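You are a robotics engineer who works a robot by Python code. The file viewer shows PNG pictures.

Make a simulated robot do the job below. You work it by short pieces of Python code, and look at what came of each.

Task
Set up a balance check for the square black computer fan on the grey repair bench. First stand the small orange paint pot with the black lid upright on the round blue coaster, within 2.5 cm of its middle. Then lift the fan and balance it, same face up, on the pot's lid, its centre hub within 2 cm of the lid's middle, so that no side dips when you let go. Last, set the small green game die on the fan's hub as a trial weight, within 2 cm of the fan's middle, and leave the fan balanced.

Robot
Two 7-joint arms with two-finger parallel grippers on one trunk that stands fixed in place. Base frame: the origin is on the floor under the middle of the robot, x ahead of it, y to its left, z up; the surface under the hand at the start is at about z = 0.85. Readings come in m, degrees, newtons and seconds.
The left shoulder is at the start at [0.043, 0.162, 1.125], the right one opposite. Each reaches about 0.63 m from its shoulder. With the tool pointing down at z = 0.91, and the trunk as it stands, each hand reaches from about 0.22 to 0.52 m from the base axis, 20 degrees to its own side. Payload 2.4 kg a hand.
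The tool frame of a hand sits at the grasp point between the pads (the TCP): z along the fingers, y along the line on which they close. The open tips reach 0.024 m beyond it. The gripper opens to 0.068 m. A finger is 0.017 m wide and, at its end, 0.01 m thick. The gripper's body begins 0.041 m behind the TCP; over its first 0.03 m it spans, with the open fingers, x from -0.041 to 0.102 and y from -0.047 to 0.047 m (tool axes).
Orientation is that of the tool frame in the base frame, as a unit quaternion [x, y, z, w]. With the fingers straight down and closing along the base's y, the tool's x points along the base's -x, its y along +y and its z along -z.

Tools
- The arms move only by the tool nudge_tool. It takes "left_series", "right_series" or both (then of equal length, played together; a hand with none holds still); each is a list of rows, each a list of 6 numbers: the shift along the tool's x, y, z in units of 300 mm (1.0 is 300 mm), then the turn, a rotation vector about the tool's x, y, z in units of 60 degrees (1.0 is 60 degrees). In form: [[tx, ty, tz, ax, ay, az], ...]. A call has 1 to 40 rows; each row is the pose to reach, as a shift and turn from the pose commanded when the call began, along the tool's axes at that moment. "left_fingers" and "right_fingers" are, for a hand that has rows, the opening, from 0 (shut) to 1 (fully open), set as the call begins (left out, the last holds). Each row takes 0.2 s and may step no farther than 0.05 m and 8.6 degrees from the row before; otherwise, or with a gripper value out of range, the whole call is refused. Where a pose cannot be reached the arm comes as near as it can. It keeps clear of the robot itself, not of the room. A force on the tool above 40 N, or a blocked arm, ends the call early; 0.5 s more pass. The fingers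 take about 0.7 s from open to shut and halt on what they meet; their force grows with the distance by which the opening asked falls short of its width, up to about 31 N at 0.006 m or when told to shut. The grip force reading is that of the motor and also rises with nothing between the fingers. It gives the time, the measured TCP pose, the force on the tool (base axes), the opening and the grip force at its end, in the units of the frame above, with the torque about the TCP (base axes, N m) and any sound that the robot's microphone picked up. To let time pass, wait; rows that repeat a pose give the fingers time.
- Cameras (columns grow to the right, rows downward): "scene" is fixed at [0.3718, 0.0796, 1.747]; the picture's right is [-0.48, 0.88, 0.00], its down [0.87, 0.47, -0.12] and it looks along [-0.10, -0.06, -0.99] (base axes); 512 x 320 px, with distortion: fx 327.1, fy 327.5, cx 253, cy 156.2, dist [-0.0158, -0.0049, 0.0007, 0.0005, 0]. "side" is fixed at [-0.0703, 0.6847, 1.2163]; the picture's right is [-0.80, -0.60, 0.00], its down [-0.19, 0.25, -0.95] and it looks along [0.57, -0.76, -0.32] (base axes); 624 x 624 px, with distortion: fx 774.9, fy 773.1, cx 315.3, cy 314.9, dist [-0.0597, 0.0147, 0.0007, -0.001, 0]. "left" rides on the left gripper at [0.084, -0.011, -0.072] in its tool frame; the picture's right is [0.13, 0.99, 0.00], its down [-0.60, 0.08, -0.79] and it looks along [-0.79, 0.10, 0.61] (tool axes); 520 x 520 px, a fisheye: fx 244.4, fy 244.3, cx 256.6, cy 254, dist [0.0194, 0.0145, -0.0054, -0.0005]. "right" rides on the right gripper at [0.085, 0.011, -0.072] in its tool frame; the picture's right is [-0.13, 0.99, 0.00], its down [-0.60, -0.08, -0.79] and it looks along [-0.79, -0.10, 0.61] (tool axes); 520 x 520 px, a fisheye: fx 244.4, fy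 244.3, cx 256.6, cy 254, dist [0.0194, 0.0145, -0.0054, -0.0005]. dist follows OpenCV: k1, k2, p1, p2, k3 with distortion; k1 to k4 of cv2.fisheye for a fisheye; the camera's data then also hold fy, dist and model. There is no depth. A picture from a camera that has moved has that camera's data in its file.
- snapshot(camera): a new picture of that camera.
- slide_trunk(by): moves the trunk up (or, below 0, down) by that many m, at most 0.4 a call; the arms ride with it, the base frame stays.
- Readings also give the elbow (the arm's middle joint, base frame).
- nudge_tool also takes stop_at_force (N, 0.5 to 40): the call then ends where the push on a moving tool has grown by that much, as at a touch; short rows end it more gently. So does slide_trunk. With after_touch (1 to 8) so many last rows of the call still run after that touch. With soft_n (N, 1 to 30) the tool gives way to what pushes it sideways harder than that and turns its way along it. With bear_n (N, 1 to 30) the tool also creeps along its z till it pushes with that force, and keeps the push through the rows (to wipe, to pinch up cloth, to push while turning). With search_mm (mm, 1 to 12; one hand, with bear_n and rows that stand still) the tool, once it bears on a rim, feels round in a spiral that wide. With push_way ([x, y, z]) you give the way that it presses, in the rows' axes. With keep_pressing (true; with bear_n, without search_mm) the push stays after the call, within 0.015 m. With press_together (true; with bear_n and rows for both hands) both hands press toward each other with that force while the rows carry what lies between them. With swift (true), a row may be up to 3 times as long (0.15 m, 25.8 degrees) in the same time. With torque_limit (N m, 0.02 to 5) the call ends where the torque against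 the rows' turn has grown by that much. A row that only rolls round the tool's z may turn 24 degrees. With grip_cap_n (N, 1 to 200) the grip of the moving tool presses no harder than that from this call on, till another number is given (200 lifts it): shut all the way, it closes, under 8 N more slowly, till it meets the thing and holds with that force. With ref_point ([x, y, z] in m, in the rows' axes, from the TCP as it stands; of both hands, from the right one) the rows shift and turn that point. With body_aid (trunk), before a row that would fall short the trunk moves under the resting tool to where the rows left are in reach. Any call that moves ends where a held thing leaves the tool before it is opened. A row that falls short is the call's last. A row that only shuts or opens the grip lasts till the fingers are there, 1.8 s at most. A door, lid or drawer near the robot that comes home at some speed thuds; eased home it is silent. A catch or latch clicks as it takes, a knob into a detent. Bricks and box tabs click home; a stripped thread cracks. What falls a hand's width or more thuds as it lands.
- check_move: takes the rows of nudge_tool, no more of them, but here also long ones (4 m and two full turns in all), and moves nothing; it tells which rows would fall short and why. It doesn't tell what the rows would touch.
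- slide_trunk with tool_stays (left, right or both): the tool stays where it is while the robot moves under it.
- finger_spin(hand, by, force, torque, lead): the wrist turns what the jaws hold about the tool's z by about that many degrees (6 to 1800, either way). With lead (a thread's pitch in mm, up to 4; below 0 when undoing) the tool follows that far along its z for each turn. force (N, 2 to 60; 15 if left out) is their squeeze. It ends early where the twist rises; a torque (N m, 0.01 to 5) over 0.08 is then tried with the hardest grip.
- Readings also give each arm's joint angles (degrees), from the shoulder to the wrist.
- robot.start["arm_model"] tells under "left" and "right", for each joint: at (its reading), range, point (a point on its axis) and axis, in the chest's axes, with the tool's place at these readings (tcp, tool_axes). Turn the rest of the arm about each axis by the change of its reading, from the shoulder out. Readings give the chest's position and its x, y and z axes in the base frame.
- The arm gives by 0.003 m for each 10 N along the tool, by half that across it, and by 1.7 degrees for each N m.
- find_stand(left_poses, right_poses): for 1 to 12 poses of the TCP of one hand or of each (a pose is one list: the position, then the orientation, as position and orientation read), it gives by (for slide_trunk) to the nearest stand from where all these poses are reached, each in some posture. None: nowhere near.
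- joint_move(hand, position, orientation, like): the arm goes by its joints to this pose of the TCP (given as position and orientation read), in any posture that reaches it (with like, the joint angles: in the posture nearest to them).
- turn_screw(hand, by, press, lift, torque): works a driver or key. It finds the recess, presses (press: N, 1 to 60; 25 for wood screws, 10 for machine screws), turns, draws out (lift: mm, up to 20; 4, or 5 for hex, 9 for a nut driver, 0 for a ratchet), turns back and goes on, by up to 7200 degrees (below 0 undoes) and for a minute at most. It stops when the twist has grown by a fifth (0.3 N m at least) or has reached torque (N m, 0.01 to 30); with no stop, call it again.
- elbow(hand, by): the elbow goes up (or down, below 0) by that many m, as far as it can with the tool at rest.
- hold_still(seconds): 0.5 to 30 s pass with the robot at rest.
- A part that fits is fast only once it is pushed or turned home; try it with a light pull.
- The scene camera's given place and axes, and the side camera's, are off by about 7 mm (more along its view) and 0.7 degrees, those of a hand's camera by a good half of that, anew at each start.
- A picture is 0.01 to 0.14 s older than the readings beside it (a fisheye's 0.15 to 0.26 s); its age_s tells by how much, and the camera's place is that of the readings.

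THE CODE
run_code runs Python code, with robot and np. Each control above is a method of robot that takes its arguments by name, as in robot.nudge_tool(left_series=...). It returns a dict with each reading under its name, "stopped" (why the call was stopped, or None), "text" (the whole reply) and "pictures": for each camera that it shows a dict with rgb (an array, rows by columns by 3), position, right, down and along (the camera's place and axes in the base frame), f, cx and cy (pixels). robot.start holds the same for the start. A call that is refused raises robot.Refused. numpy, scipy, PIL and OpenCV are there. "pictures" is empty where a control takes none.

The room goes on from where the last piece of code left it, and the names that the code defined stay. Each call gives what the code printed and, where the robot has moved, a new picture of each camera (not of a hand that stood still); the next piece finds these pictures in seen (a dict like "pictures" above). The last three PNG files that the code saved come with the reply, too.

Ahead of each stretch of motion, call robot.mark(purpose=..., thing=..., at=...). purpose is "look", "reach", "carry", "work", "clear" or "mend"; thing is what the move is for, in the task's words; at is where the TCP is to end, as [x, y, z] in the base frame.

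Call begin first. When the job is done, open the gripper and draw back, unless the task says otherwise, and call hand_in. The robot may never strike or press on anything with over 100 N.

Request:
begin()

```text
The code runs in /workdir/runs/start0.
time: 0.0
left_position: [0.3495, 0.2439, 1.1305]
left_orientation: [0.0, 1.0, -0.001, 0.0]
left_wrist_force: [-0.5, -0.9, 0.1]
left_moment: [0.01, -0.02, 0.01]
left_finger_gap: 0.068
left_grip_force: 0.0
left_joint angles: [-20.5, 133.7, 38.1, 92.3, 128.5, -91.6, 27.0]
left_elbow: [0.1389, 0.3246, 1.2746]
right_position: [0.3224, -0.0513, 1.1211]
right_orientation: [-0.001, 1.0, 0.0, -0.001]
right_wrist_force: [-1.4, 0.1, -0.2]
right_moment: [0.0, -0.01, 0.0]
right_finger_gap: 0.0679
right_grip_force: 0.0
right_joint angles: [108.8, 25.2, -67.4, 99.3, 108.1, -115.2, 80.5]
right_elbow: [0.2611, -0.2415, 1.1854]
trunk travel left (down, up): [-0.339, 0.51]
chest position: [0.0278, 0.0008, 1.1249]
chest axes: [[0.9953, -0.0001, -0.0968], [0.0, 1.0, -0.001], [0.0968, 0.001, 0.9953]]
at 0 s; pictures: scene, right, left, side
```

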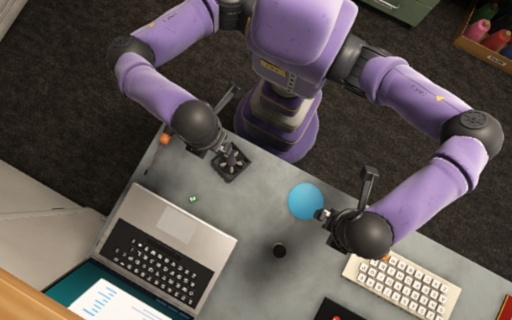

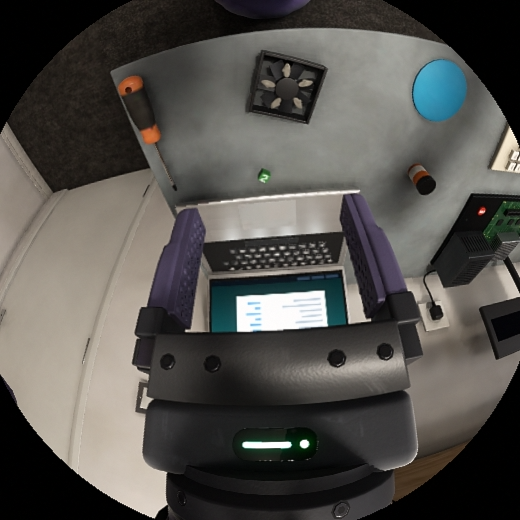

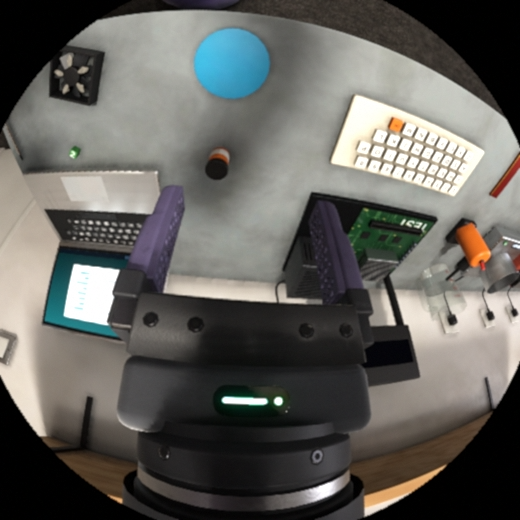

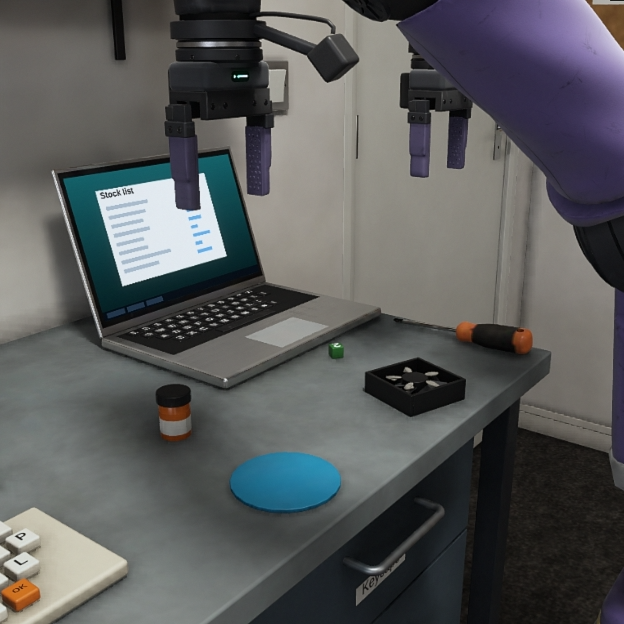

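```python
import numpy as np, cv2
from PIL import Image
from scipy.spatial.transform import Rotation as R
S=robot.start
print(S.keys())
for k,v in S['pictures'].items():
    print(k,{a:b for a,b in v.items() if a!='rgb'})
print(S['arm_model'])
def crop(p,box,name,s=6):
    im=Image.fromarray(p['rgb']).crop(box); im=im.resize((im.width*s,im.height*s),Image.LANCZOS); im.save(name)
P0=S['pictures']
crop(P0['side'],(320,320,480,430),'a.png')
crop(P0['right'],(230,30,350,200),'b.png')
crop(P0['side'],(140,370,360,530),'c.png',5)
```

```text
dict_keys(['stopped', 'text', 'time', 'left_position', 'left_orientation', 'left_wrist_force', 'left_moment', 'left_finger_gap', 'left_grip_force', 'left_joint angles', 'left_elbow', 'right_position', 'right_orientation', 'right_wrist_force', 'right_moment', 'right_finger_gap', 'right_grip_force', 'right_joint angles', 'right_elbow', 'trunk travel left (down, up)', 'chest position', 'chest axes', 'pictures', 'arm_model'])
scene {'position': array([0.3718, 0.0796, 1.747 ]), 'right': array([-0.4767,  0.8791,  0.    ]), 'down': array([ 0.873 ,  0.4734, -0.117 ]), 'along': array([-0.1029, -0.0558, -0.9931]), 'f': 327.1, 'cx': 253.0, 'cy': 156.2, 'fy': 327.5, 'dist': array([-0.0158, -0.0049,  0.0007,  0.0005,  0.    ]), 'model': 'radial', 'age_s': 0.033}
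right {'position': array([ 0.2376, -0.0417,  1.1931]), 'right': array([ 0.1285,  0.9918, -0.0023]), 'down': array([ 0.6061, -0.0767,  0.7917]), 'along': array([ 0.785 , -0.1032, -0.611 ]), 'f': 244.4, 'cx': 256.6, 'cy': 254.0, 'fy': 244.3, 'dist': array([ 0.0194,  0.0145, -0.0054, -0.0005]), 'model': 'fisheye', 'age_s': 0.193}
left {'position': array([0.265 , 0.2328, 1.2022]), 'right': array([-0.1279,  0.9918, -0.0027]), 'down': array([0.6043, 0.0801, 0.7927]), 'along': array([ 0.7864,  0.0997, -0.6096]), 'f': 244.4, 'cx': 256.6, 'cy': 254.0, 'fy': 244.3, 'dist': array([ 0.0194,  0.0145, -0.0054, -0.0005]), 'model': 'fisheye', 'age_s': 0.208}
side {'position': array([-0.0703,  0.6847,  1.2163]), 'right': array([-0.7973, -0.6036,  0.    ]), 'down': array([-0.1913,  0.2527, -0.9485]), 'along': array([ 0.5725, -0.7562, -0.3169]), 'f': 774.9, 'cx': 315.3, 'cy': 314.9, 'fy': 773.1, 'dist': array([-0.0597,  0.0147,  0.0007, -0.001 ,  0.    ]), 'model': 'radial', 'age_s': 0.019}
{'left': {'at': [-20.55, 133.66, 38.06, 92.31, 128.51, -91.64, 27.02], 'range': [[-66.0, 170.0], [-23.0, 147.0], [-147.0, 147.0], [2.0, 144.0], [-164.0, 164.0], [-115.0, 115.0], [-172.0, 172.0]], 'point': [[0.0146, 0.0999, 0.0001], [0.0146, 0.1611, 0.0001], [0.0317, 0.2129, 0.0467], [0.0952, 0.3228, 0.159], [0.1647, 0.3092, 0.1845], [0.2973, 0.2409, 0.2024], [0.3029, 0.2409, 0.1477]], 'axis': [[0.0001, -1.0, -0.001], [0.9381, 0.0005, -0.3465], [-0.2391, -0.7228, -0.6484], [0.3809, 0.5444, -0.7474], [-0.8828, 0.4545, -0.1188], [-0.4523, -0.8907, -0.0462], [-0.1016, -0.0001, 0.9948]], 'slides': [False, False, False, False, False, False, False], 'tcp': [0.3142, 0.2409, 0.0372], 'tool_axes': [[-0.9948, 0.0004, -0.1016], [0.0004, 1.0, 0.0001], [0.1016, 0.0001, -0.9948]]}, 'right': {'at': [108.79, 25.23, -67.39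, 99.33, 108.06, -115.16, 80.55], 'range': [[-66.0, 170.0], [-23.0, 147.0], [-147.0, 147.0], [2.0, 144.0], [-164.0, 164.0], [-115.0, 115.0], [-172.0, 172.0]], 'point': [[0.0146, -0.1023, -0.0001], [0.0146, -0.1634, -0.0002], [0.076, -0.194, 0.021], [0.2256, -0.2435, 0.0833], [0.2561, -0.1879, 0.124], [0.2717, -0.0539, 0.1898], [0.2773, -0.0539, 0.1351]], 'axis': [[0.0001, -1.0, -0.001], [0.3266, 0.001, -0.9452], [0.8551, -0.4264, 0.295], [-0.4564, -0.3488, 0.8186], [0.1042, 0.8927, 0.4384], [0.9816, -0.1632, 0.099], [0.1004, 0.0007, -0.9949]], 'slides': [False, False, False, False, False, False, False], 'tcp': [0.2884, -0.0538, 0.0246], 'tool_axes': [[-0.9949, -0.001, -0.1004], [-0.0011, 1.0, 0.0006], [0.1004, 0.0007, -0.9949]]}}
at 0 s; pictures: a.png, b.png, c.png
```

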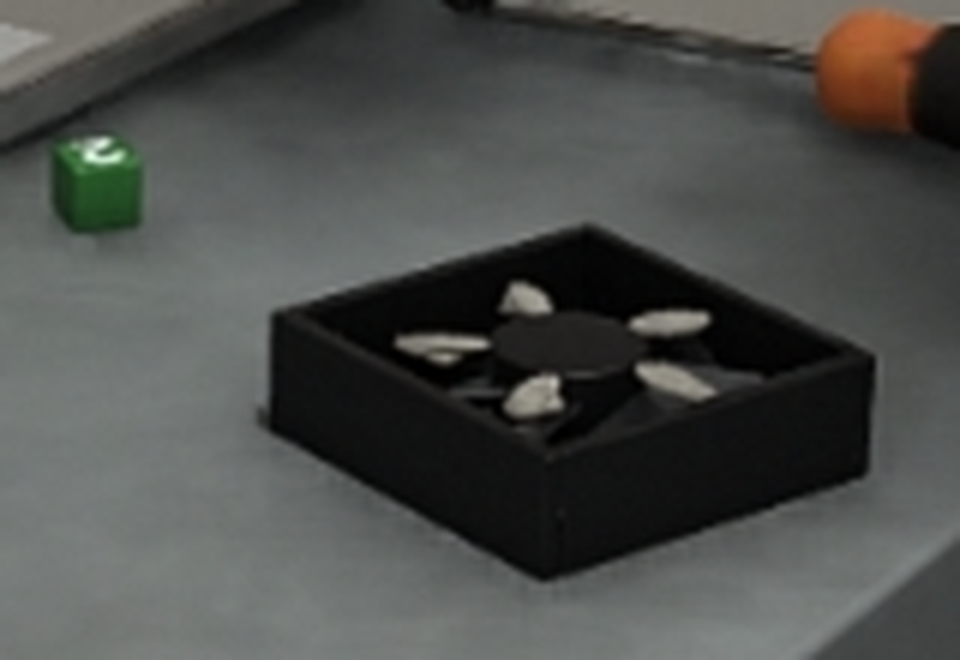

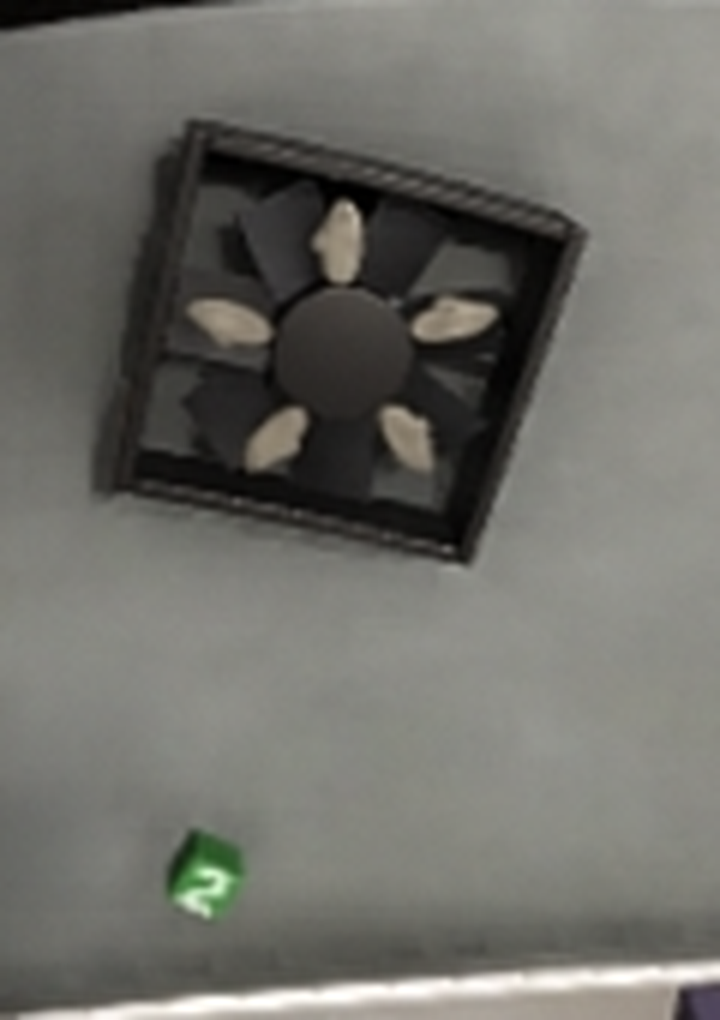

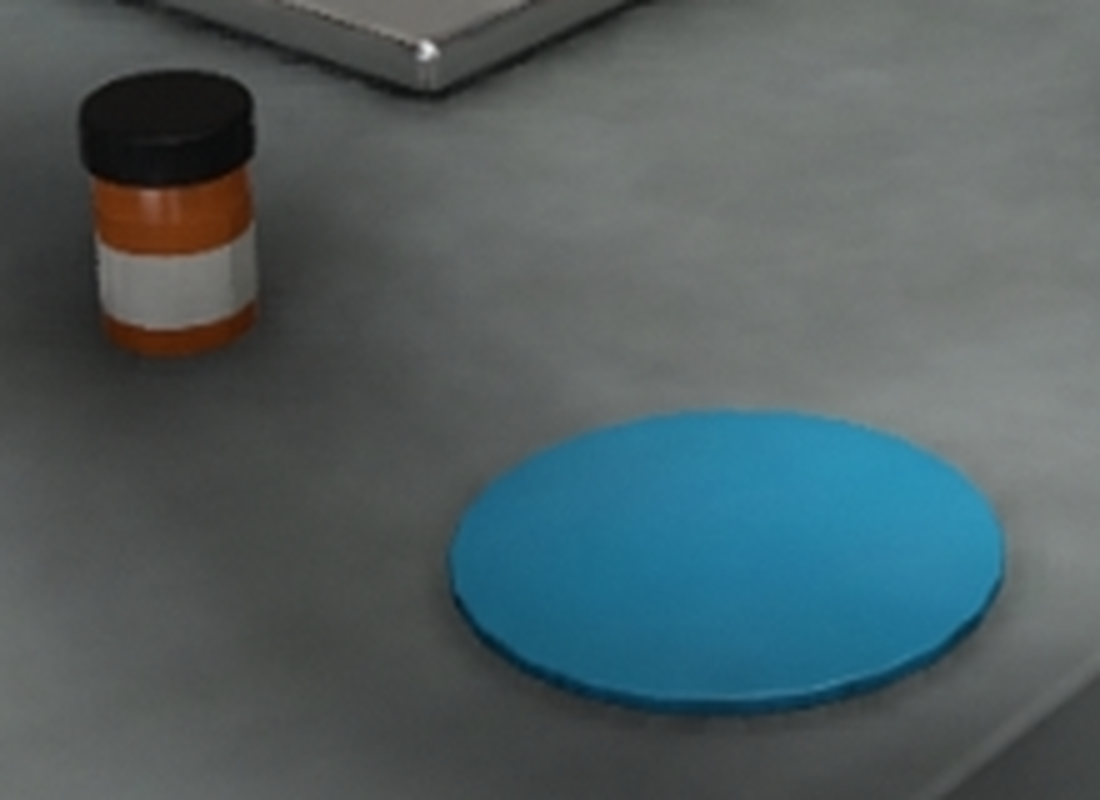

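```python
def ray(p,u,v):
    K=np.array([[p['f'],0,p['cx']],[0,p['fy'],p['cy']],[0,0,1.]])
    pt=np.array([[[u,v]]],float)
    if p['model']=='fisheye': n=cv2.fisheye.undistortPoints(pt,K,np.array(p['dist'],float))[0,0]
    else: n=cv2.undistortPoints(pt,K,np.array(p['dist'],float))[0,0]
    d=p['right']*n[0]+p['down']*n[1]+p['along']
    return np.array(p['position'],float),d/np.linalg.norm(d)
def proj(p,X):
    X=np.atleast_2d(X).astype(float)
    K=np.array([[p['f'],0,p['cx']],[0,p['fy'],p['cy']],[0,0,1.]])
    M=np.array([p['right'],p['down'],p['along']])
    c=(X-p['position'])@M.T
    if p['model']=='fisheye':
        r=np.hypot(c[:,0],c[:,1]); th=np.arctan2(r,c[:,2]); k=p['dist']
        td=th*(1+k[0]*th**2+k[1]*th**4+k[2]*th**6+k[3]*th**8)
        return np.c_[p['cx']+p['f']*td*c[:,0]/r,p['cy']+p['fy']*td*c[:,1]/r]
    return cv2.projectPoints(c,np.zeros(3),np.zeros(3),K,np.array(p['dist'],float))[0][:,0]
def onz(p,u,v,z):
    o,d=ray(p,u,v); return o+d*(z-o[2])/d[2]
def tri(obs):
    A=np.zeros((3,3));b=np.zeros(3)
    rs=[ray(*o) for o in obs]
    for o,d in rs:
        M=np.eye(3)-np.outer(d,d);A+=M;b+=M@o
    X=np.linalg.solve(A,b)
    return X,[np.linalg.norm(np.cross(X-o,d)) for o,d in rs]
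np.set_printoptions(precision=4,suppress=True)
crop(P0['scene'],(180,130,340,270),'a.png')
crop(P0['left'],(30,30,130,170),'b.png',7)
crop(P0['left'],(180,15,290,190),'c.png',6)
```

```text
at 0 s; pictures: a.png, b.png, c.png
```

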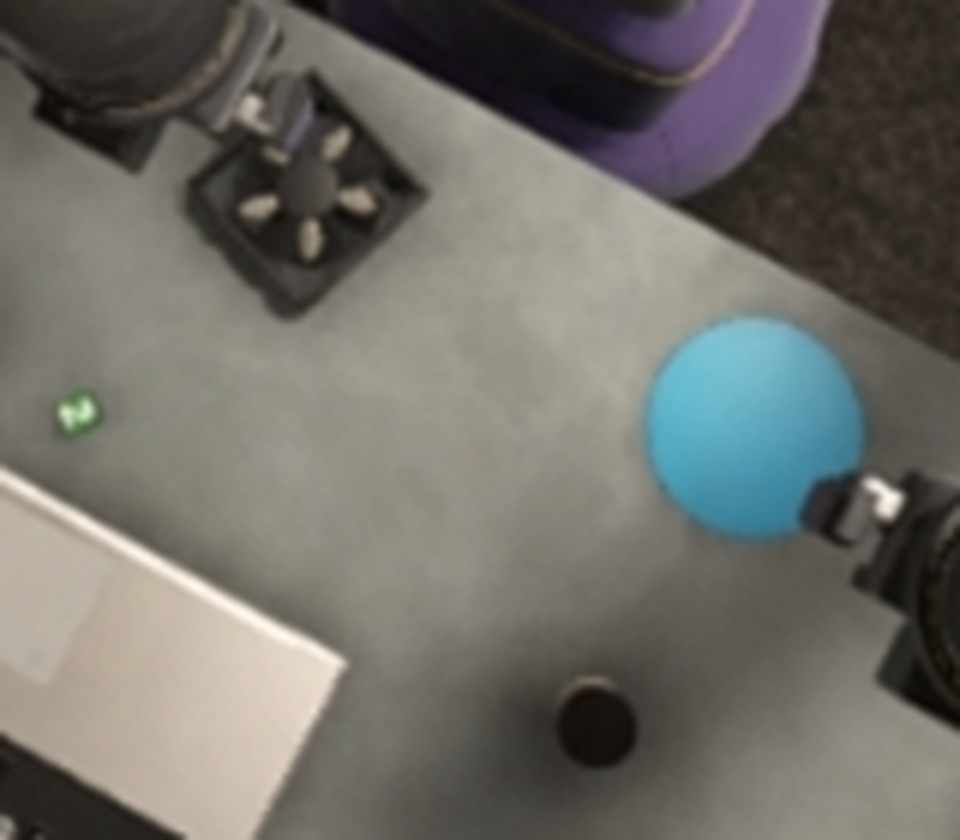

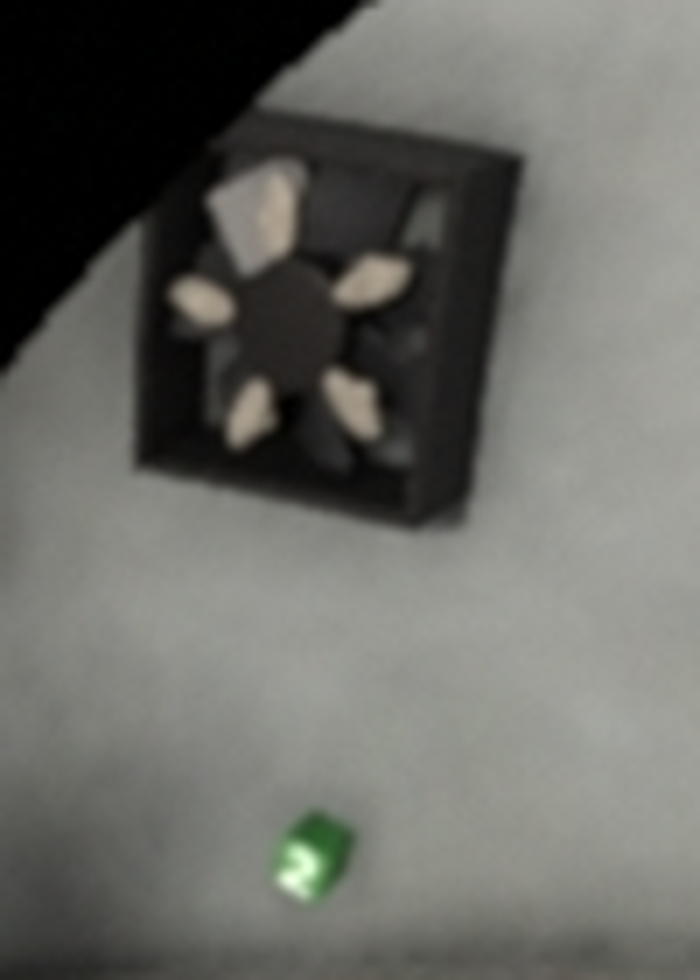

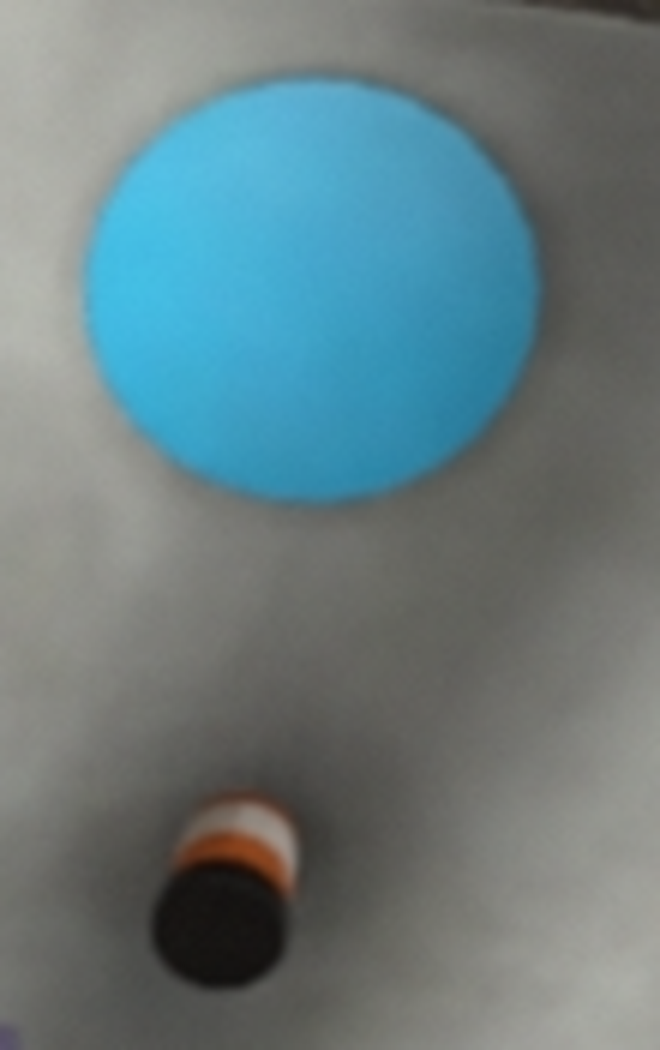

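```python
crop(P0['right'],(390,45,490,205),'d.png',6)
```

```text
at 0 s; pictures: d.png
```

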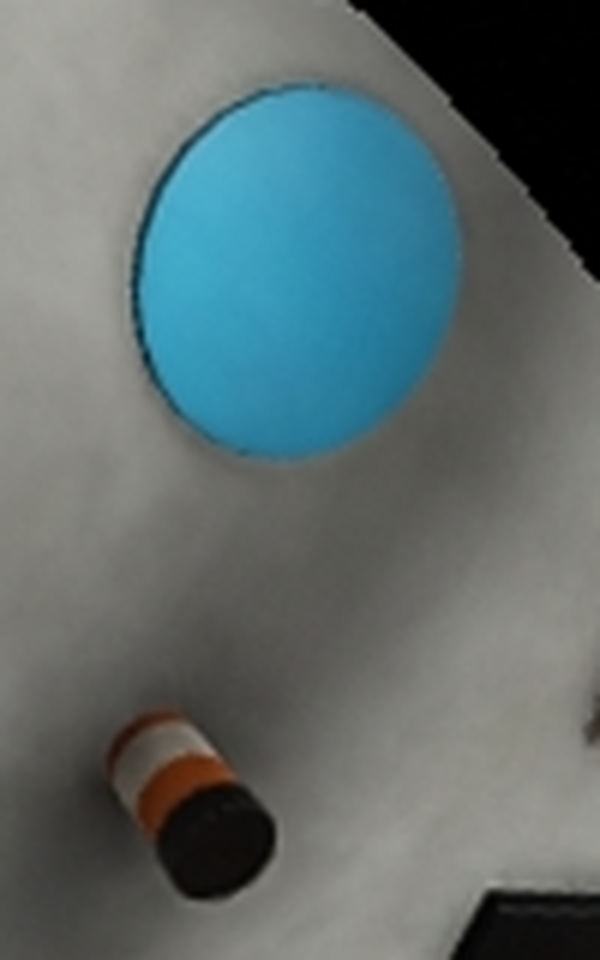

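```python
def px(box,s,u,v): return (box[0]+u/s-0.5, box[1]+v/s-0.5)
sc=lambda u,v:(P0['scene'],)+px((180,130),6,u,v)
sdA=lambda u,v:(P0['side'],)+px((320,320),6,u,v)
sdC=lambda u,v:(P0['side'],)+px((140,370),5,u,v)
rB=lambda u,v:(P0['right'],)+px((230,30),6,u,v)
rD=lambda u,v:(P0['right'],)+px((390,45),6,u,v)
lB=lambda u,v:(P0['left'],)+px((30,30),7,u,v)
lC=lambda u,v:(P0['left'],)+px((180,15),6,u,v)
F={
'hub':[sc(307,186),sdA(567,343),rB(343,353),lB(284,325)],
'die':[sc(78,413),sdA(97,151),rB(204,890),lB(298,872)],
'lid':[sc(597,726),sdC(166,107),rD(220,848),lC(219,930)],
'coaster':[sc(755,427),sdC(727,548),rD(301,272),lC(313,284)],
'c_nearL':[sc(428,190),sdA(548,457),rB(586,229),lB(470,165)],
'c_farL':[sc(289,320),sdA(273,314),rB(470,565),lB(416,530)],
'c_farR':[sc(184,187),sdA(588,223),rB(115,492),lB(133,467)],
'c_nearR':[sc(313,68),sdA(876,353),rB(190,121)],
'd1':[sc(310,240),sdA(443,345),rB(408,437),lB(353,404)],
'd2':[sc(357,200),sdA(535,396),rB(455,317),lB(372,279)],
'd3':[sc(337,144),sdA(675,380),rB(342,240),lB(280,212)],
'd4':[sdA(670,321),rB(230,320),lB(202,300)],
'd5':[sc(257,207),sdA(526,298),rB(276,438),lB(250,412)],
}
for k,o in F.items():
    X,e=tri(o); 
    h=[a for a in o if a[0]['model']=='fisheye']
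    print(k,X,np.array(e), tri(h)[0] if len(h)>1 else '')
```

```text
hub [ 0.3198 -0.0162  0.879 ] [0.0006 0.0023 0.0013 0.0022] [ 0.3181 -0.0163  0.8817]
die [ 0.4564 -0.0587  0.8731] [0.0017 0.0033 0.0014 0.004 ] [ 0.4533 -0.0597  0.8761]
lid [0.4639 0.2045 0.9025] [0.0015 0.0057 0.0032 0.0061] [0.456  0.1997 0.9125]
coaster [0.3174 0.2115 0.8582] [0.0011 0.004  0.0038 0.0049] [0.3141 0.2075 0.8678]
c_nearL [0.2951 0.0332 0.8802] [0.0017 0.0021 0.0018 0.0018] [0.2933 0.0335 0.8828]
c_farL [0.3715 0.0065 0.8789] [0.0047 0.0011 0.0031 0.0044] [0.3665 0.008  0.8849]
c_farR [ 0.3448 -0.0653  0.8807] [0.0027 0.0014 0.0013 0.0029] [ 0.3428 -0.0662  0.8816]
c_nearR [ 0.2702 -0.0401  0.88  ] [0.0027 0.0012 0.0036] 
d1 [ 0.3397 -0.0038  0.8777] [0.0011 0.0017 0.0011 0.0023] [ 0.3379 -0.0039  0.8807]
d2 [0.3139 0.0066 0.8779] [0.0013 0.0017 0.0018 0.0021] [0.3121 0.0068 0.8813]
d3 [ 0.2963 -0.0139  0.8778] [0.0013 0.0018 0.0019 0.0015] [ 0.2948 -0.0144  0.8788]
d4 [ 0.3104 -0.0378  0.8781] [0.002  0.001  0.0012] [ 0.3094 -0.0381  0.8792]
d5 [ 0.3379 -0.0313  0.8779] [0.0013 0.002  0.0013 0.0022] [ 0.3359 -0.0314  0.8798]
at 0 s; pictures: none, as the robot has not moved
```

```python
from scipy.optimize import least_squares
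CAL={k:np.zeros(6) for k in ['scene','side','left','right']}
for k in P0: P0[k]['name']=k
def corr(p,c=None):
    c=CAL[p['name']] if c is None else c
    M=np.array([p['right'],p['down'],p['along']]).T
    q=dict(p); q['position']=p['position']+M@c[:3]
    M2=M@R.from_rotvec(c[3:]).as_matrix()
    q['right'],q['down'],q['along']=M2.T
    return q
names=list(CAL)
def BA(F,fixed=[],extra=None,sig=0.6):
    keys=list(F)
    x0=np.r_[np.concatenate([CAL[n] for n in names]),np.concatenate([tri(F[k])[0] for k in keys])]
    def res(x):
        C={n:x[6*i:6*i+6] for i,n in enumerate(names)}
        X={k:x[24+3*i:27+3*i] for i,k in enumerate(keys)}
        r=[]
        for n in names:
            s=1 if n in('scene','side') else 0.55
            r+=list(C[n]/(s*np.array([.004,.004,.007,.007,.007,.007])))
        for k in keys:
            for p,u,v in F[k]:
                r+=list((proj(corr(p,C[p['name']]),X[k])[0]-[u,v])/sig)
        for Xf,(p,u,v),s in fixed:
            r+=list((proj(corr(p,C[p['name']]),Xf)[0]-[u,v])/s)
        if extra: r+=list(extra(X,C))
        return np.array(r)
    s=least_squares(res,x0,loss='soft_l1',f_scale=2,x_scale=0.01)
    for i,n in enumerate(names): CAL[n]=s.x[6*i:6*i+6]
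    cov=np.sqrt(np.diag(np.linalg.inv(s.jac.T@s.jac)))
    X={k:s.x[24+3*i:27+3*i] for i,k in enumerate(keys)}
    for i,k in enumerate(keys): print(k,X[k],cov[24+3*i:27+3*i],[round(float(np.linalg.norm(proj(corr(p),X[k])[0]-[u,v])),1) for p,u,v in F[k]])
    print(CAL)
    return X
X=BA(F)
ST=dict(S)
def pose(h): return np.array(ST[h+'_position'],float),R.from_quat(ST[h+'_orientation'])
def down(yaw): return R.from_euler('z',yaw,degrees=True)*R.from_quat([0,1,0,0])
CMD={h:pose(h) for h in('left','right')}
def path(h,pts,rot=None,n=None,v=0.035):
    # smooth Bezier path through control points, eased at both ends
    p0,r0=CMD[h]; rot=r0 if rot is None else rot
    C=np.array([p0]+[np.array(p,float) for p in pts])
    from math import comb
    m=len(C)-1; t=np.linspace(0,1,400)
    B=sum(comb(m,i)*((1-t)**(m-i)*t**i)[:,None]*C[i] for i in range(m+1))
    L=np.r_[0,np.cumsum(np.linalg.norm(np.diff(B,axis=0),axis=1))]
    rv=(r0.inv()*rot).as_rotvec()
    if n is None: n=int(max(2,np.ceil(1.5*L[-1]/v),np.ceil(1.5*np.degrees(np.linalg.norm(rv))/7)))
    rows=[]
    for i in range(1,n+1):
        s=i/n; s=3*s*s-2*s**3
        p=np.array([np.interp(s*L[-1],L,B[:,j]) for j in range(3)]) if L[-1]>1e-9 else p0
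        rows.append(list(map(float,np.r_[r0.inv().apply(p-p0)/0.3,np.degrees(rv)*s/60])))
    return rows,(C[-1],rot)
def show(r,hs):
    print('stopped:',r['stopped'],'t',r['time'])
    for h in hs: print(h,*[f"{k}={r.get(h+'_'+k)}" for k in('position','orientation','wrist_force','moment','finger_gap','grip_force','joint angles')])
    for k in r:
        if 'sound' in k: print(k,r[k])
def run(moves,fingers={},**kw):
    a={h+'_series':m[0] for h,m in moves.items()}
    a.update({h+'_fingers':f for h,f in fingers.items()})
    r=robot.nudge_tool(**a,**kw); ST.update(r)
    for k,p in r['pictures'].items(): p['name']=k
    for h,m in moves.items(): CMD[h]=m[1] if not r['stopped'] else (pose(h)[0],m[1][1])
    show(r,moves); return r
def snap(c):
    p=robot.snapshot(camera=c)['pictures'][c]; p['name']=c; return p
m=path('left',[[X['lid'][0],X['lid'][1],1.06],[X['lid'][0],X['lid'][1],0.955]],down(0))
print(len(m[0]),robot.check_move(left_series=m[0])['text'])
crop(P0['side'],(150,90,290,230),'a.png')
crop(P0['side'],(390,80,490,190),'b.png',8)
```

```text
hub [ 0.3195 -0.018   0.8797] [0.0027 0.0021 0.004 ] [0.5, 0.2, 0.1, 0.3]
die [ 0.4557 -0.0611  0.8735] [0.0035 0.0025 0.0044] [0.5, 0.2, 0.3, 0.2]
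lid [0.4636 0.2018 0.9026] [0.0033 0.0022 0.0038] [0.4, 0.3, 0.2, 0.5]
coaster [0.3171 0.2091 0.8593] [0.0027 0.0022 0.0039] [0.3, 0.3, 0.3, 0.3]
c_nearL [0.2947 0.0316 0.8812] [0.0026 0.002  0.0039] [0.5, 0.2, 0.3, 0.7]
c_farL [0.3691 0.0055 0.8809] [0.0029 0.0021 0.004 ] [2.1, 0.4, 0.6, 0.3]
c_farR [ 0.3439 -0.0671  0.8817] [0.0029 0.0024 0.0042] [0.4, 0.2, 0.3, 0.3]
c_nearR [ 0.2692 -0.042   0.882 ] [0.0026 0.0022 0.0041] [0.5, 0.3, 0.6]
d1 [ 0.3391 -0.0058  0.8785] [0.0028 0.0021 0.004 ] [0.2, 0.4, 0.2, 0.3]
d2 [0.3133 0.0048 0.8788] [0.0027 0.0021 0.004 ] [0.2, 0.3, 0.3, 0.4]
d3 [ 0.2959 -0.0158  0.8788] [0.0027 0.0021 0.004 ] [0.3, 0.2, 0.3, 0.4]
d4 [ 0.3104 -0.0395  0.8789] [0.0027 0.0023 0.0041] [0.2, 0.1, 0.2]
d5 [ 0.3372 -0.0329  0.879 ] [0.0028 0.0022 0.0041] [0.2, 0.1, 0.0, 0.2]
{'scene': array([ 0.    , -0.0009, -0.0048,  0.0022, -0.0006,  0.005 ]), 'side': array([0.004 , 0.0005, 0.0139, 0.0014, 0.0014, 0.0022]), 'left': array([ 0.0023,  0.0027, -0.0022,  0.0001,  0.0023, -0.0023]), 'right': array([-0.0007, -0.002 ,  0.0053,  0.0012, -0.0025,  0.0014])}
10 left hand would fall short: row 8, 9, 10 (row 8: joint 1, 2 at its end (1 is at the shoulder); short by 0.009 m and 0.0 degrees; another posture of the arm reaches the last pose; with body_aid the robot looks for a place from which the rows are in reach)
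at 0 s; pictures: scene, side, a.png, b.png
```

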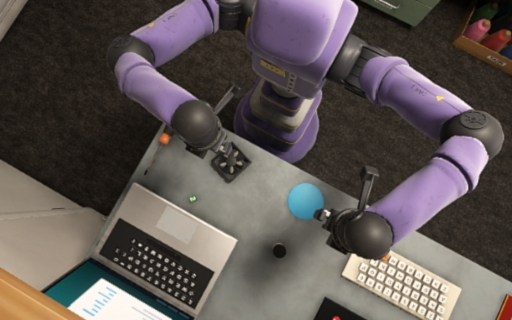

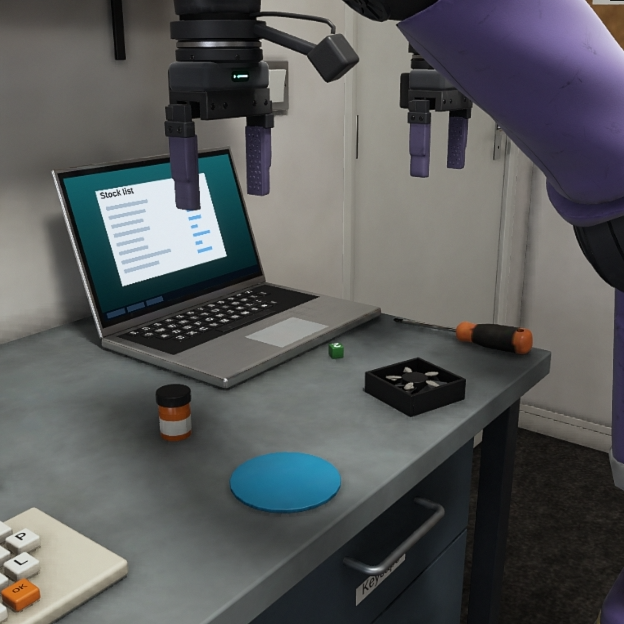

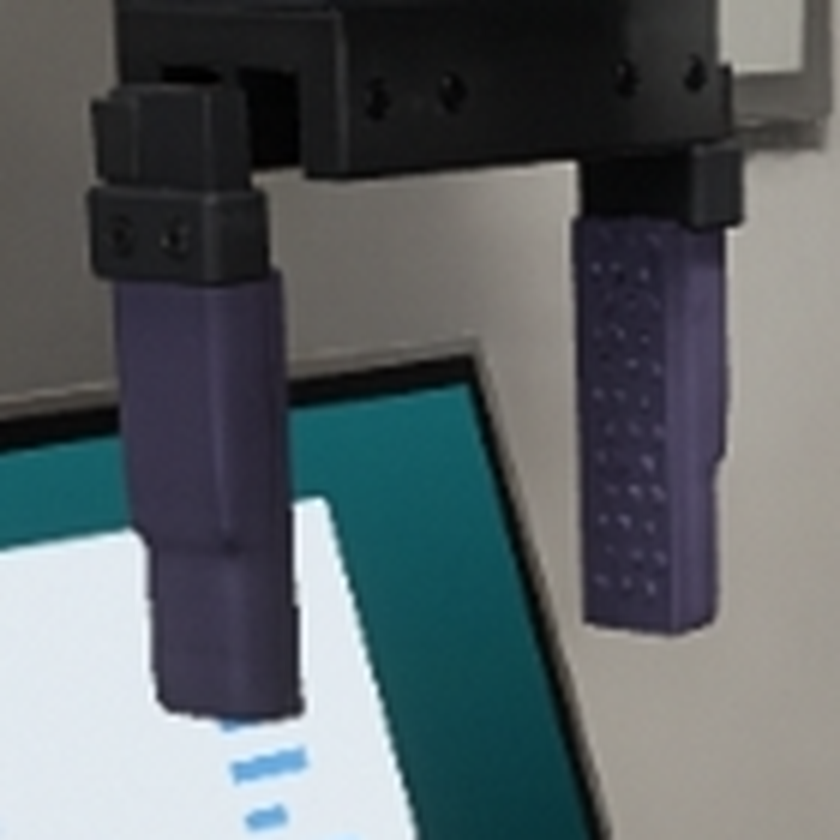

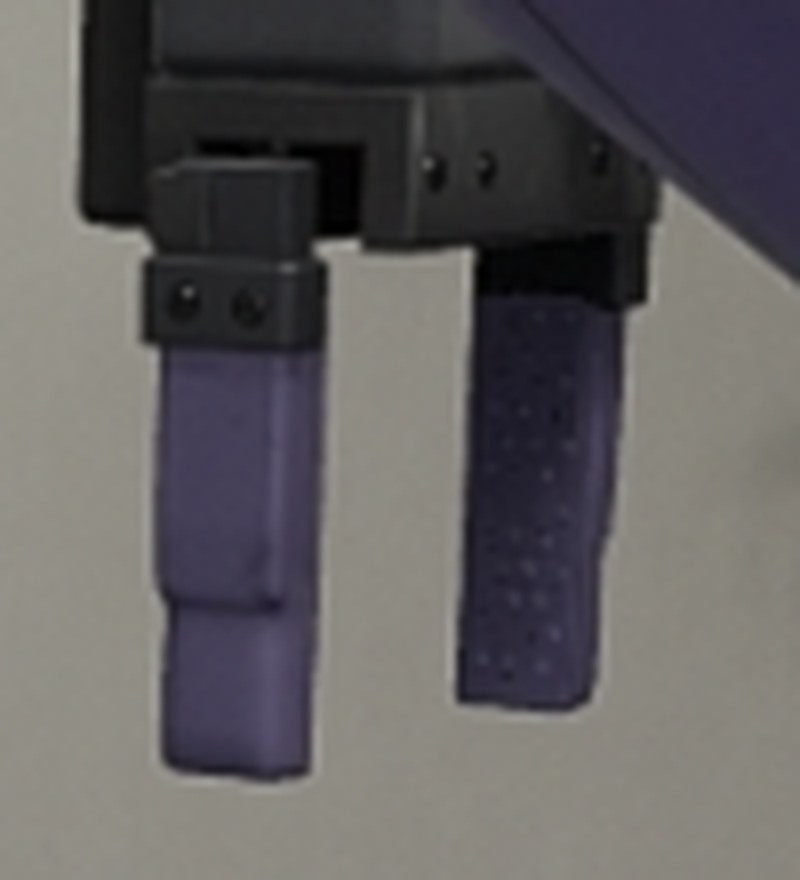

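```python
def tp(h,loc,st=None):
    st=st or ST
    return np.array(st[h+'_position'])+R.from_quat(st[h+'_orientation']).apply(loc)
FIX=[(tp('left',[-.0085,-.034,.024]),(P0['side'],)+px((150,90),6,584,623),1.),
     (tp('left',[.0085,-.034,.024]),(P0['side'],)+px((150,90),6,672,634),1.),
     (tp('right',[-.0085,-.034,.024]),(P0['side'],)+px((390,80),8,457,703),1.),
     (tp('right',[.0085,-.034,.024]),(P0['side'],)+px((390,80),8,562,710),1.)]
for Xf,(p,u,v),s in FIX: print(proj(corr(p),Xf),u,v)
AM=S['arm_model']
def fk(h,q,st=None,dz=0):
    st=st or ST; a=AM[h]
    Rm=np.eye(3); t=np.zeros(3); pts=[]
    for i in range(7):
        pt=np.array(a['point'][i]); ax=np.array(a['axis'][i]); ax=ax/np.linalg.norm(ax)
        pts.append(Rm@pt+t)
        Ri=R.from_rotvec(ax*np.radians(q[i]-a['at'][i])).as_matrix()
        t=t+Rm@(pt-Ri@pt); Rm=Rm@Ri
    Cx=np.array(st['chest axes']).T; c=np.array(st['chest position'])+[0,0,dz]
    return c+Cx@(Rm@np.array(a['tcp'])+t), Cx@Rm@np.array(a['tool_axes']).T, c+Cx@pts[3]
print(fk('left',AM['left']['at']))
def ik(h,p,rot,q0,dz=0):
    rg=np.array(AM[h]['range']); q0=np.clip(q0,rg[:,0]+2.1,rg[:,1]-2.1)
    def f(q):
        P,M,_=fk(h,q,dz=dz)
        return np.r_[(P-p)*1000,np.degrees((R.from_matrix(M)*rot.inv()).as_rotvec())*3,(q-q0)*0.02]
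    s=least_squares(f,q0,bounds=(rg[:,0]+2,rg[:,1]-2)); return s.x.round(0),round(np.linalg.norm(s.fun[:6]),1)
for dz in(0,-.05,-.1,-.15,-.2):
    print(dz,ik('left',[.4636,.202,.888],down(0),np.array(AM['left']['at']),dz),ik('left',[.317,.209,.89],down(0),np.array(AM['left']['at']),dz))
    for nm,p,y in[('pot',[.4636,.202,.888],30),('coaster',[.317,.209,.89],30),('fan',[.307,-.054,.895],-19),('fanplace',[.317,.171,.945],0),('die',[.456,-.061,.88],0),('dieplace',[.317,.209,.95],30)]:
        print('   R',nm,ik('right',p,down(y),np.array(AM['right']['at']),dz))
```

```text
[[241.0911 194.8698]] 246.83333333333331 193.33333333333331
[[256.9671 196.9675]] 261.5 195.16666666666669
[[443.7886 169.6552]] 446.625 167.375
[[457.93   170.9564]] 459.75 168.25
(array([0.3441, 0.2417, 1.1313]), array([[-1.    ,  0.0004,  0.0048],
       [ 0.0004,  1.    , -0.0009],
       [-0.0048, -0.0009, -1.    ]]), array([0.1379, 0.3237, 1.2736]))
0 (array([-64., 145.,  38.,  79., 117., -50.,  28.]), np.float64(34.7)) (array([-53., 131.,  30., 117.,  95., -51.,  54.]), np.float64(0.0))
   R pot (array([ 84., -21., -90.,  35.,  78., -66.,  28.]), np.float64(80.4))
   R coaster (array([ 81., -21., -90.,  61.,  75., -80.,  52.]), np.float64(34.7))
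   R fan (array([ 79.,  32., -87., 115.,  75., -91., 101.]), np.float64(0.0))
   R fanplace (array([ 93., -21., -90.,  60.,  87., -88.,  81.]), np.float64(6.7))
   R die (array([ 84.,  13., -89.,  55.,  82., -82.,  42.]), np.float64(0.0))
   R dieplace (array([ 93., -21., -90.,  63.,  87., -82.,  54.]), np.float64(33.2))
-0.05 (array([-64., 145.,  48.,  73., 116., -64.,  27.]), np.float64(18.9)) (array([-41., 129.,  30., 119., 104., -58.,  50.]), np.float64(0.0))
   R pot (array([ 91., -21., -90.,  36.,  85., -71.,  28.]), np.float64(77.2))
   R coaster (array([ 91., -21., -90.,  63.,  85., -82.,  54.]), np.float64(33.3))
   R fan (array([ 86.,  33., -82., 117.,  84., -96., 102.]), np.float64(0.0))
   R fanplace (array([103., -21., -90.,  60.,  97., -90.,  81.]), np.float64(7.1))
   R die (array([ 90.,  14., -87.,  59.,  85., -89.,  44.]), np.float64(0.0))
   R dieplace (array([104., -21., -90.,  62.,  98., -83.,  53.]), np.float64(33.7))
-0.1 (array([-64., 145.,  59.,  68., 113., -77.,  26.]), np.float64(10.4)) (array([-32., 129.,  31., 119., 112., -66.,  46.]), np.float64(0.0))
   R pot (array([ 99., -21., -90.,  36.,  91., -74.,  28.]), np.float64(77.1))
   R coaster (array([102., -21., -90.,  62.,  96., -83.,  53.]), np.float64(33.5))
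   R fan (array([  93.,   32.,  -78.,  116.,   93., -101.,  103.]), np.float64(0.0))
   R fanplace (array([113., -21., -90.,  57., 107., -91.,  79.]), np.float64(9.5))
   R die (array([ 96.,  14., -84.,  59.,  87., -95.,  44.]), np.float64(0.0))
   R dieplace (array([114., -21., -90.,  60., 107., -85.,  51.]), np.float64(35.9))
-0.15 (array([-64., 145.,  71.,  63., 108., -89.,  26.]), np.float64(9.1)) (array([-25., 129.,  34., 115., 120., -74.,  42.]), np.float64(0.0))
   R pot (array([106., -21., -90.,  36.,  97., -78.,  27.]), np.float64(79.9))
   R coaster (array([112., -21., -90.,  60., 106., -84.,  52.]), np.float64(35.3))
   R fan (array([ 100.,   30.,  -74.,  113.,  101., -105.,  103.]), np.float64(0.0))
   R fanplace (array([122., -21., -90.,  53., 115., -94.,  76.]), np.float64(14.3))
   R die (array([ 102.,   13.,  -82.,   55.,   90., -101.,   43.]), np.float64(0.0))
   R dieplace (array([123., -21., -90.,  55., 116., -87.,  48.]), np.float64(40.4))
-0.2 (array([ -64.,  145.,   84.,   60.,  102., -100.,   25.]), np.float64(14.8)) (array([-19., 131.,  37., 110., 127., -83.,  39.]), np.float64(0.0))
   R pot (array([113., -21., -90.,  34., 102., -80.,  26.]), np.float64(85.7))
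   R coaster (array([121., -21., -90.,  56., 114., -86.,  49.]), np.float64(39.3))
   R fan (array([ 107.,   28.,  -71.,  107.,  108., -110.,  102.]), np.float64(0.0))
   R fanplace (array([130., -21., -90.,  47., 122., -97.,  72.]), np.float64(22.3))
   R die (array([ 108.,    9.,  -81.,   47.,   92., -107.,   39.]), np.float64(0.0))
   R dieplace (array([131., -21., -90.,  50., 123., -90.,  45.]), np.float64(47.8))
at 0 s; pictures: none, as the robot has not moved
```

```python
X=BA(F,FIX)
q0=np.array([85,40,-85,90,85,-90,60.])
for dz in(0,):
    for nm,p,y in[('prepot',[.4636,.202,.96],0),('pot',[.4636,.202,.888],0),('coaster',[.317,.209,.89],0),('fanL',[.332,.02,.895],-19),('fanR',[.307,-.054,.895],-19),('fanF',[.356,-.03,.895],-109),('fanF',[.356,-.03,.895],71),('fanN',[.283,-.005,.895],-109),('fanplace',[.317,.247,.945],0),('die',[.456,-.061,.88],-30),('die',[.456,-.061,.88],60),('dieplace',[.317,.209,.95],0)]:
        print('   L',nm,ik('left',p,down(y),q0,dz))
qa=np.array(AM['left']['at']); qb=ik('left',[.4636,.202,.96],down(0),q0)[0]
for s in np.linspace(0,1,11):
    P,M,E=fk('left',qa+(qb-qa)*s); print(round(s,1),P,M[:,2],E)
print(robot.find_stand(left_poses=[list(p)+list(down(y).as_quat()) for p,y in[([.4636,.202,.888],0),([.317,.209,.89],0),([.332,.02,.895],-19),([.456,-.061,.88],-30),([.317,.209,.95],0)]])['text'])
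```

```text
hub [ 0.3226 -0.0177  0.8749] [0.0016 0.0021 0.0018] [0.5, 0.2, 0.1, 0.3]
die [ 0.4603 -0.0613  0.8682] [0.0021 0.0025 0.0022] [0.6, 0.3, 0.3, 0.3]
lid [0.4681 0.2044 0.8985] [0.002  0.0019 0.0019] [0.5, 0.4, 0.2, 0.6]
coaster [0.3201 0.2117 0.8548] [0.0017 0.0018 0.0019] [0.2, 0.3, 0.3, 0.4]
c_nearL [0.2975 0.0324 0.8766] [0.0016 0.002  0.0018] [0.5, 0.2, 0.3, 0.7]
c_farL [0.3727 0.006  0.8761] [0.0018 0.0022 0.0019] [2.1, 0.4, 0.6, 0.3]
c_farR [ 0.3473 -0.0674  0.8767] [0.0017 0.0024 0.0019] [0.5, 0.2, 0.3, 0.3]
c_nearR [ 0.2717 -0.042   0.8771] [0.0016 0.0022 0.0018] [0.6, 0.3, 0.6]
d1 [ 0.3424 -0.0054  0.8736] [0.0017 0.0021 0.0018] [0.2, 0.4, 0.2, 0.3]
d2 [0.3163 0.0054 0.874 ] [0.0016 0.0021 0.0018] [0.2, 0.4, 0.3, 0.4]
d3 [ 0.2987 -0.0155  0.8739] [0.0016 0.0021 0.0018] [0.3, 0.2, 0.3, 0.4]
d4 [ 0.3134 -0.0395  0.8739] [0.0016 0.0022 0.0019] [0.2, 0.0, 0.2]
d5 [ 0.3404 -0.0328  0.8741] [0.0017 0.0022 0.0019] [0.2, 0.1, 0.0, 0.1]
{'scene': array([-0.0002,  0.    , -0.0086, -0.0004, -0.0011,  0.0047]), 'side': array([ 0.0012,  0.0006,  0.008 , -0.0023,  0.0004,  0.003 ]), 'left': array([ 0.0041,  0.0033,  0.0004, -0.0008,  0.0038, -0.0012]), 'right': array([-0.0005, -0.0018,  0.0077,  0.001 , -0.0024,  0.0019])}
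   L prepot (array([ 93.,  35., -84.,  61.,  86., -93.,  26.]), np.float64(0.0))
   L pot (array([ 84.,  33., -86.,  57.,  83., -83.,  25.]), np.float64(0.0))
   L coaster (array([ 80.,  65., -88., 117.,  79., -82.,  53.]), np.float64(0.0))
   L fanL (array([ 83.,  23., -90., 103.,  78., -88.,  61.]), np.float64(0.0))
   L fanR (array([ 82.,   7., -91.,  96.,  77., -89.,  70.]), np.float64(0.0))
   L fanF (array([ 86.,  10., -93.,  86.,  81., -85., -33.]), np.float64(0.0))
   L fanF (array([ 79.,  10., -84.,  86.,  74., -92., 146.]), np.float64(0.0))
   L fanN (array([ 86.,  19., -96., 113.,  79., -85., -15.]), np.float64(0.0))
   L fanplace (array([ 86.,  72., -83., 116.,  87., -90.,  44.]), np.float64(0.0))
   L die (array([ 85., -21., -90.,  14.,  83., -79.,   6.]), np.float64(9.6))
   L die (array([ 84., -21., -90.,  14.,  83., -79.,  96.]), np.float64(9.6))
   L dieplace (array([ 87.,  66., -82., 119.,  87., -92.,  53.]), np.float64(0.0))
0.0 [0.3441 0.2417 1.1313] [ 0.0048 -0.0009 -1.    ] [0.1379 0.3237 1.2736]
0.1 [0.3325 0.3171 1.1341] [ 0.0942 -0.0487 -0.9943] [0.1008 0.3543 1.2556]
0.2 [0.3141 0.3755 1.1139] [ 0.1522 -0.1167 -0.9814] [0.0733 0.378  1.2246]
0.3 [0.3008 0.4102 1.0745] [ 0.1805 -0.2037 -0.9622] [0.0598 0.3937 1.1853]
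0.4 [0.3004 0.4188 1.0255] [ 0.1781 -0.299  -0.9375] [0.0623 0.4008 1.1439]
0.5 [0.3147 0.4031 0.9783] [ 0.1439 -0.3841 -0.912 ] [0.0804 0.3989 1.1068]
0.6 [0.3404 0.3689 0.942 ] [ 0.0824 -0.4359 -0.8962] [0.1111 0.3883 1.0797]
0.7 [0.3718 0.3242 0.9219] [ 0.0091 -0.4324 -0.9016] [0.1495 0.3697 1.0665]
0.8 [0.404  0.2777 0.919 ] [-0.0487 -0.3583 -0.9323] [0.1898 0.3441 1.0692]
0.9 [0.4347 0.2366 0.9325] [-0.0585 -0.2103 -0.9758] [0.2261 0.313  1.0872]
1.0 [0.4638 0.2053 0.9622] [ 0.0038 -0.0001 -1.    ] [0.2532 0.2778 1.1177]
by: None
at 0 s; pictures: scene, side
```

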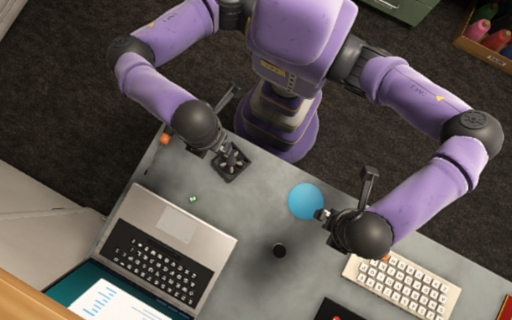

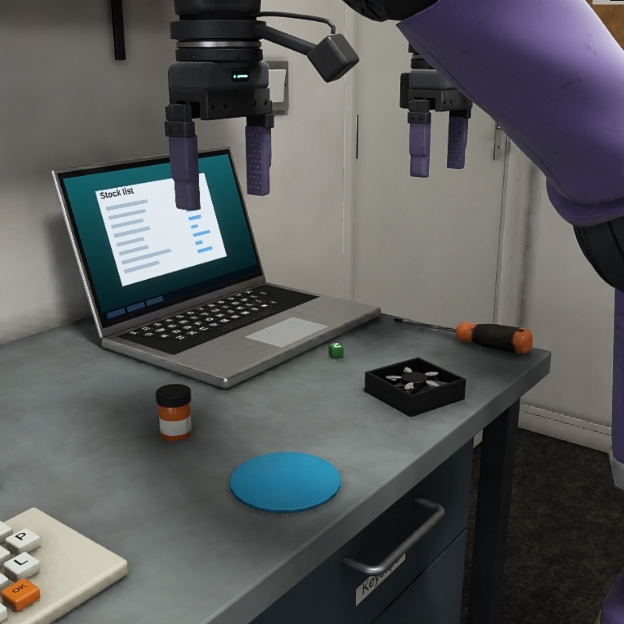

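```python
for z in(1.0,1.03):
  for q0 in([85,40,-85,90,85,-90,60.],[50,40,-55,70,100,-80,30.],[25,50,-25,70,110,-70,30.],[5,70,-10,70,110,-70,30.]):
    qb,e=ik('left',[.468,.2044,z],down(0),np.array(q0))
    Ps=np.array([fk('left',qa+(qb-qa)*s)[0] for s in np.linspace(0,1,11)])
    print(z,qb,e,'minz',Ps[:,2].min().round(3),'maxy',Ps[:,1].max().round(3),Ps[Ps[:,2].argmin()],fk('left',qb)[2])
```

```text
1.0 [ 98.  33. -83.  57.  87. -98.  24.] 0.0 minz 0.941 maxy 0.42 [0.3782 0.323  0.9406] [0.2567 0.2704 1.1367]
1.0 [  91.   31.  -68.   57.   76. -104.   23.] 0.0 minz 0.942 maxy 0.427 [0.3755 0.3375 0.9425] [0.26   0.2643 1.1169]
1.0 [  87.   29.  -58.   57.   68. -109.   21.] 0.0 minz 0.944 maxy 0.432 [0.3725 0.347  0.9441] [0.262  0.2584 1.1054]
1.0 [  85.   28.  -52.   57.   62. -111.   20.] 0.0 minz 0.946 maxy 0.437 [0.3724 0.3564 0.9458] [0.2626 0.256  1.0998]
1.03 [ 101.   31.  -82.   54.   88. -102.   23.] 0.0 minz 0.952 maxy 0.42 [0.3814 0.3192 0.9523] [0.2593 0.2629 1.1487]
1.03 [  96.   30.  -68.   54.   77. -108.   22.] 0.0 minz 0.959 maxy 0.428 [0.379  0.3374 0.9594] [0.2615 0.2605 1.1359]
1.03 [  92.   28.  -58.   54.   69. -112.   21.] 0.0 minz 0.96 maxy 0.433 [0.3775 0.3463 0.9604] [0.2644 0.2546 1.1246]
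1.03 [  90.   27.  -55.   54.   66. -113.   20.] 0.0 minz 0.956 maxy 0.435 [0.3762 0.3485 0.9562] [0.2657 0.2514 1.1178]
at 0 s; pictures: none, as the robot has not moved
```

```python
tgt=[0.467,0.2035,1.005]
robot.mark(purpose='reach',thing='small orange paint pot',at=tgt)
r=robot.joint_move(hand='left',position=tgt,orientation=[0,1,0,0],like=[98,33,-83,57,87,-98,24])
ST.update(r); show(r,['left']); print(r['text']); CMD['left']=(np.array(tgt),down(0))
```

```text
stopped: None t 3.5
left position=[0.4698, 0.2046, 1.0043] orientation=[-0.003, 1.0, 0.0, 0.0] wrist_force=[-0.1, -1.0, -0.8] moment=[0.0, 0.01, -0.01] finger_gap=0.068 grip_force=0.0 joint angles=[100.7, 34.3, -87.9, 59.8, 91.2, -96.4, 25.9]
time: 3.5
left_position: [0.4698, 0.2046, 1.0043]
left_orientation: [-0.003, 1.0, 0.0, 0.0]
left_wrist_force: [-0.1, -1.0, -0.8]
left_moment: [0.0, 0.01, -0.01]
left_finger_gap: 0.068
left_grip_force: 0.0
left_joint angles: [100.7, 34.3, -87.9, 59.8, 91.2, -96.4, 25.9]
left_elbow: [0.2532, 0.2763, 1.1481]
right_position: [0.3222, -0.0515, 1.1209]
right_orientation: [-0.001, 1.0, 0.0, -0.001]
right_wrist_force: [0.1, 0.0, -0.5]
right_moment: [-0.01, -0.03, -0.05]
right_finger_gap: 0.0679
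right_grip_force: 0.1
right_joint angles: [108.6, 25.3, -67.4, 99.8, 108.1, -115.1, 80.9]
right_elbow: [0.2612, -0.2444, 1.188]
trunk travel left (down, up): [-0.339, 0.51]
chest position: [0.0283, 0.0004, 1.1274]
chest axes: [[0.9953, -0.0001, -0.097], [0.0, 1.0, -0.0007], [0.097, 0.0007, 0.9953]]
at 4 s; pictures: scene, left, side
```

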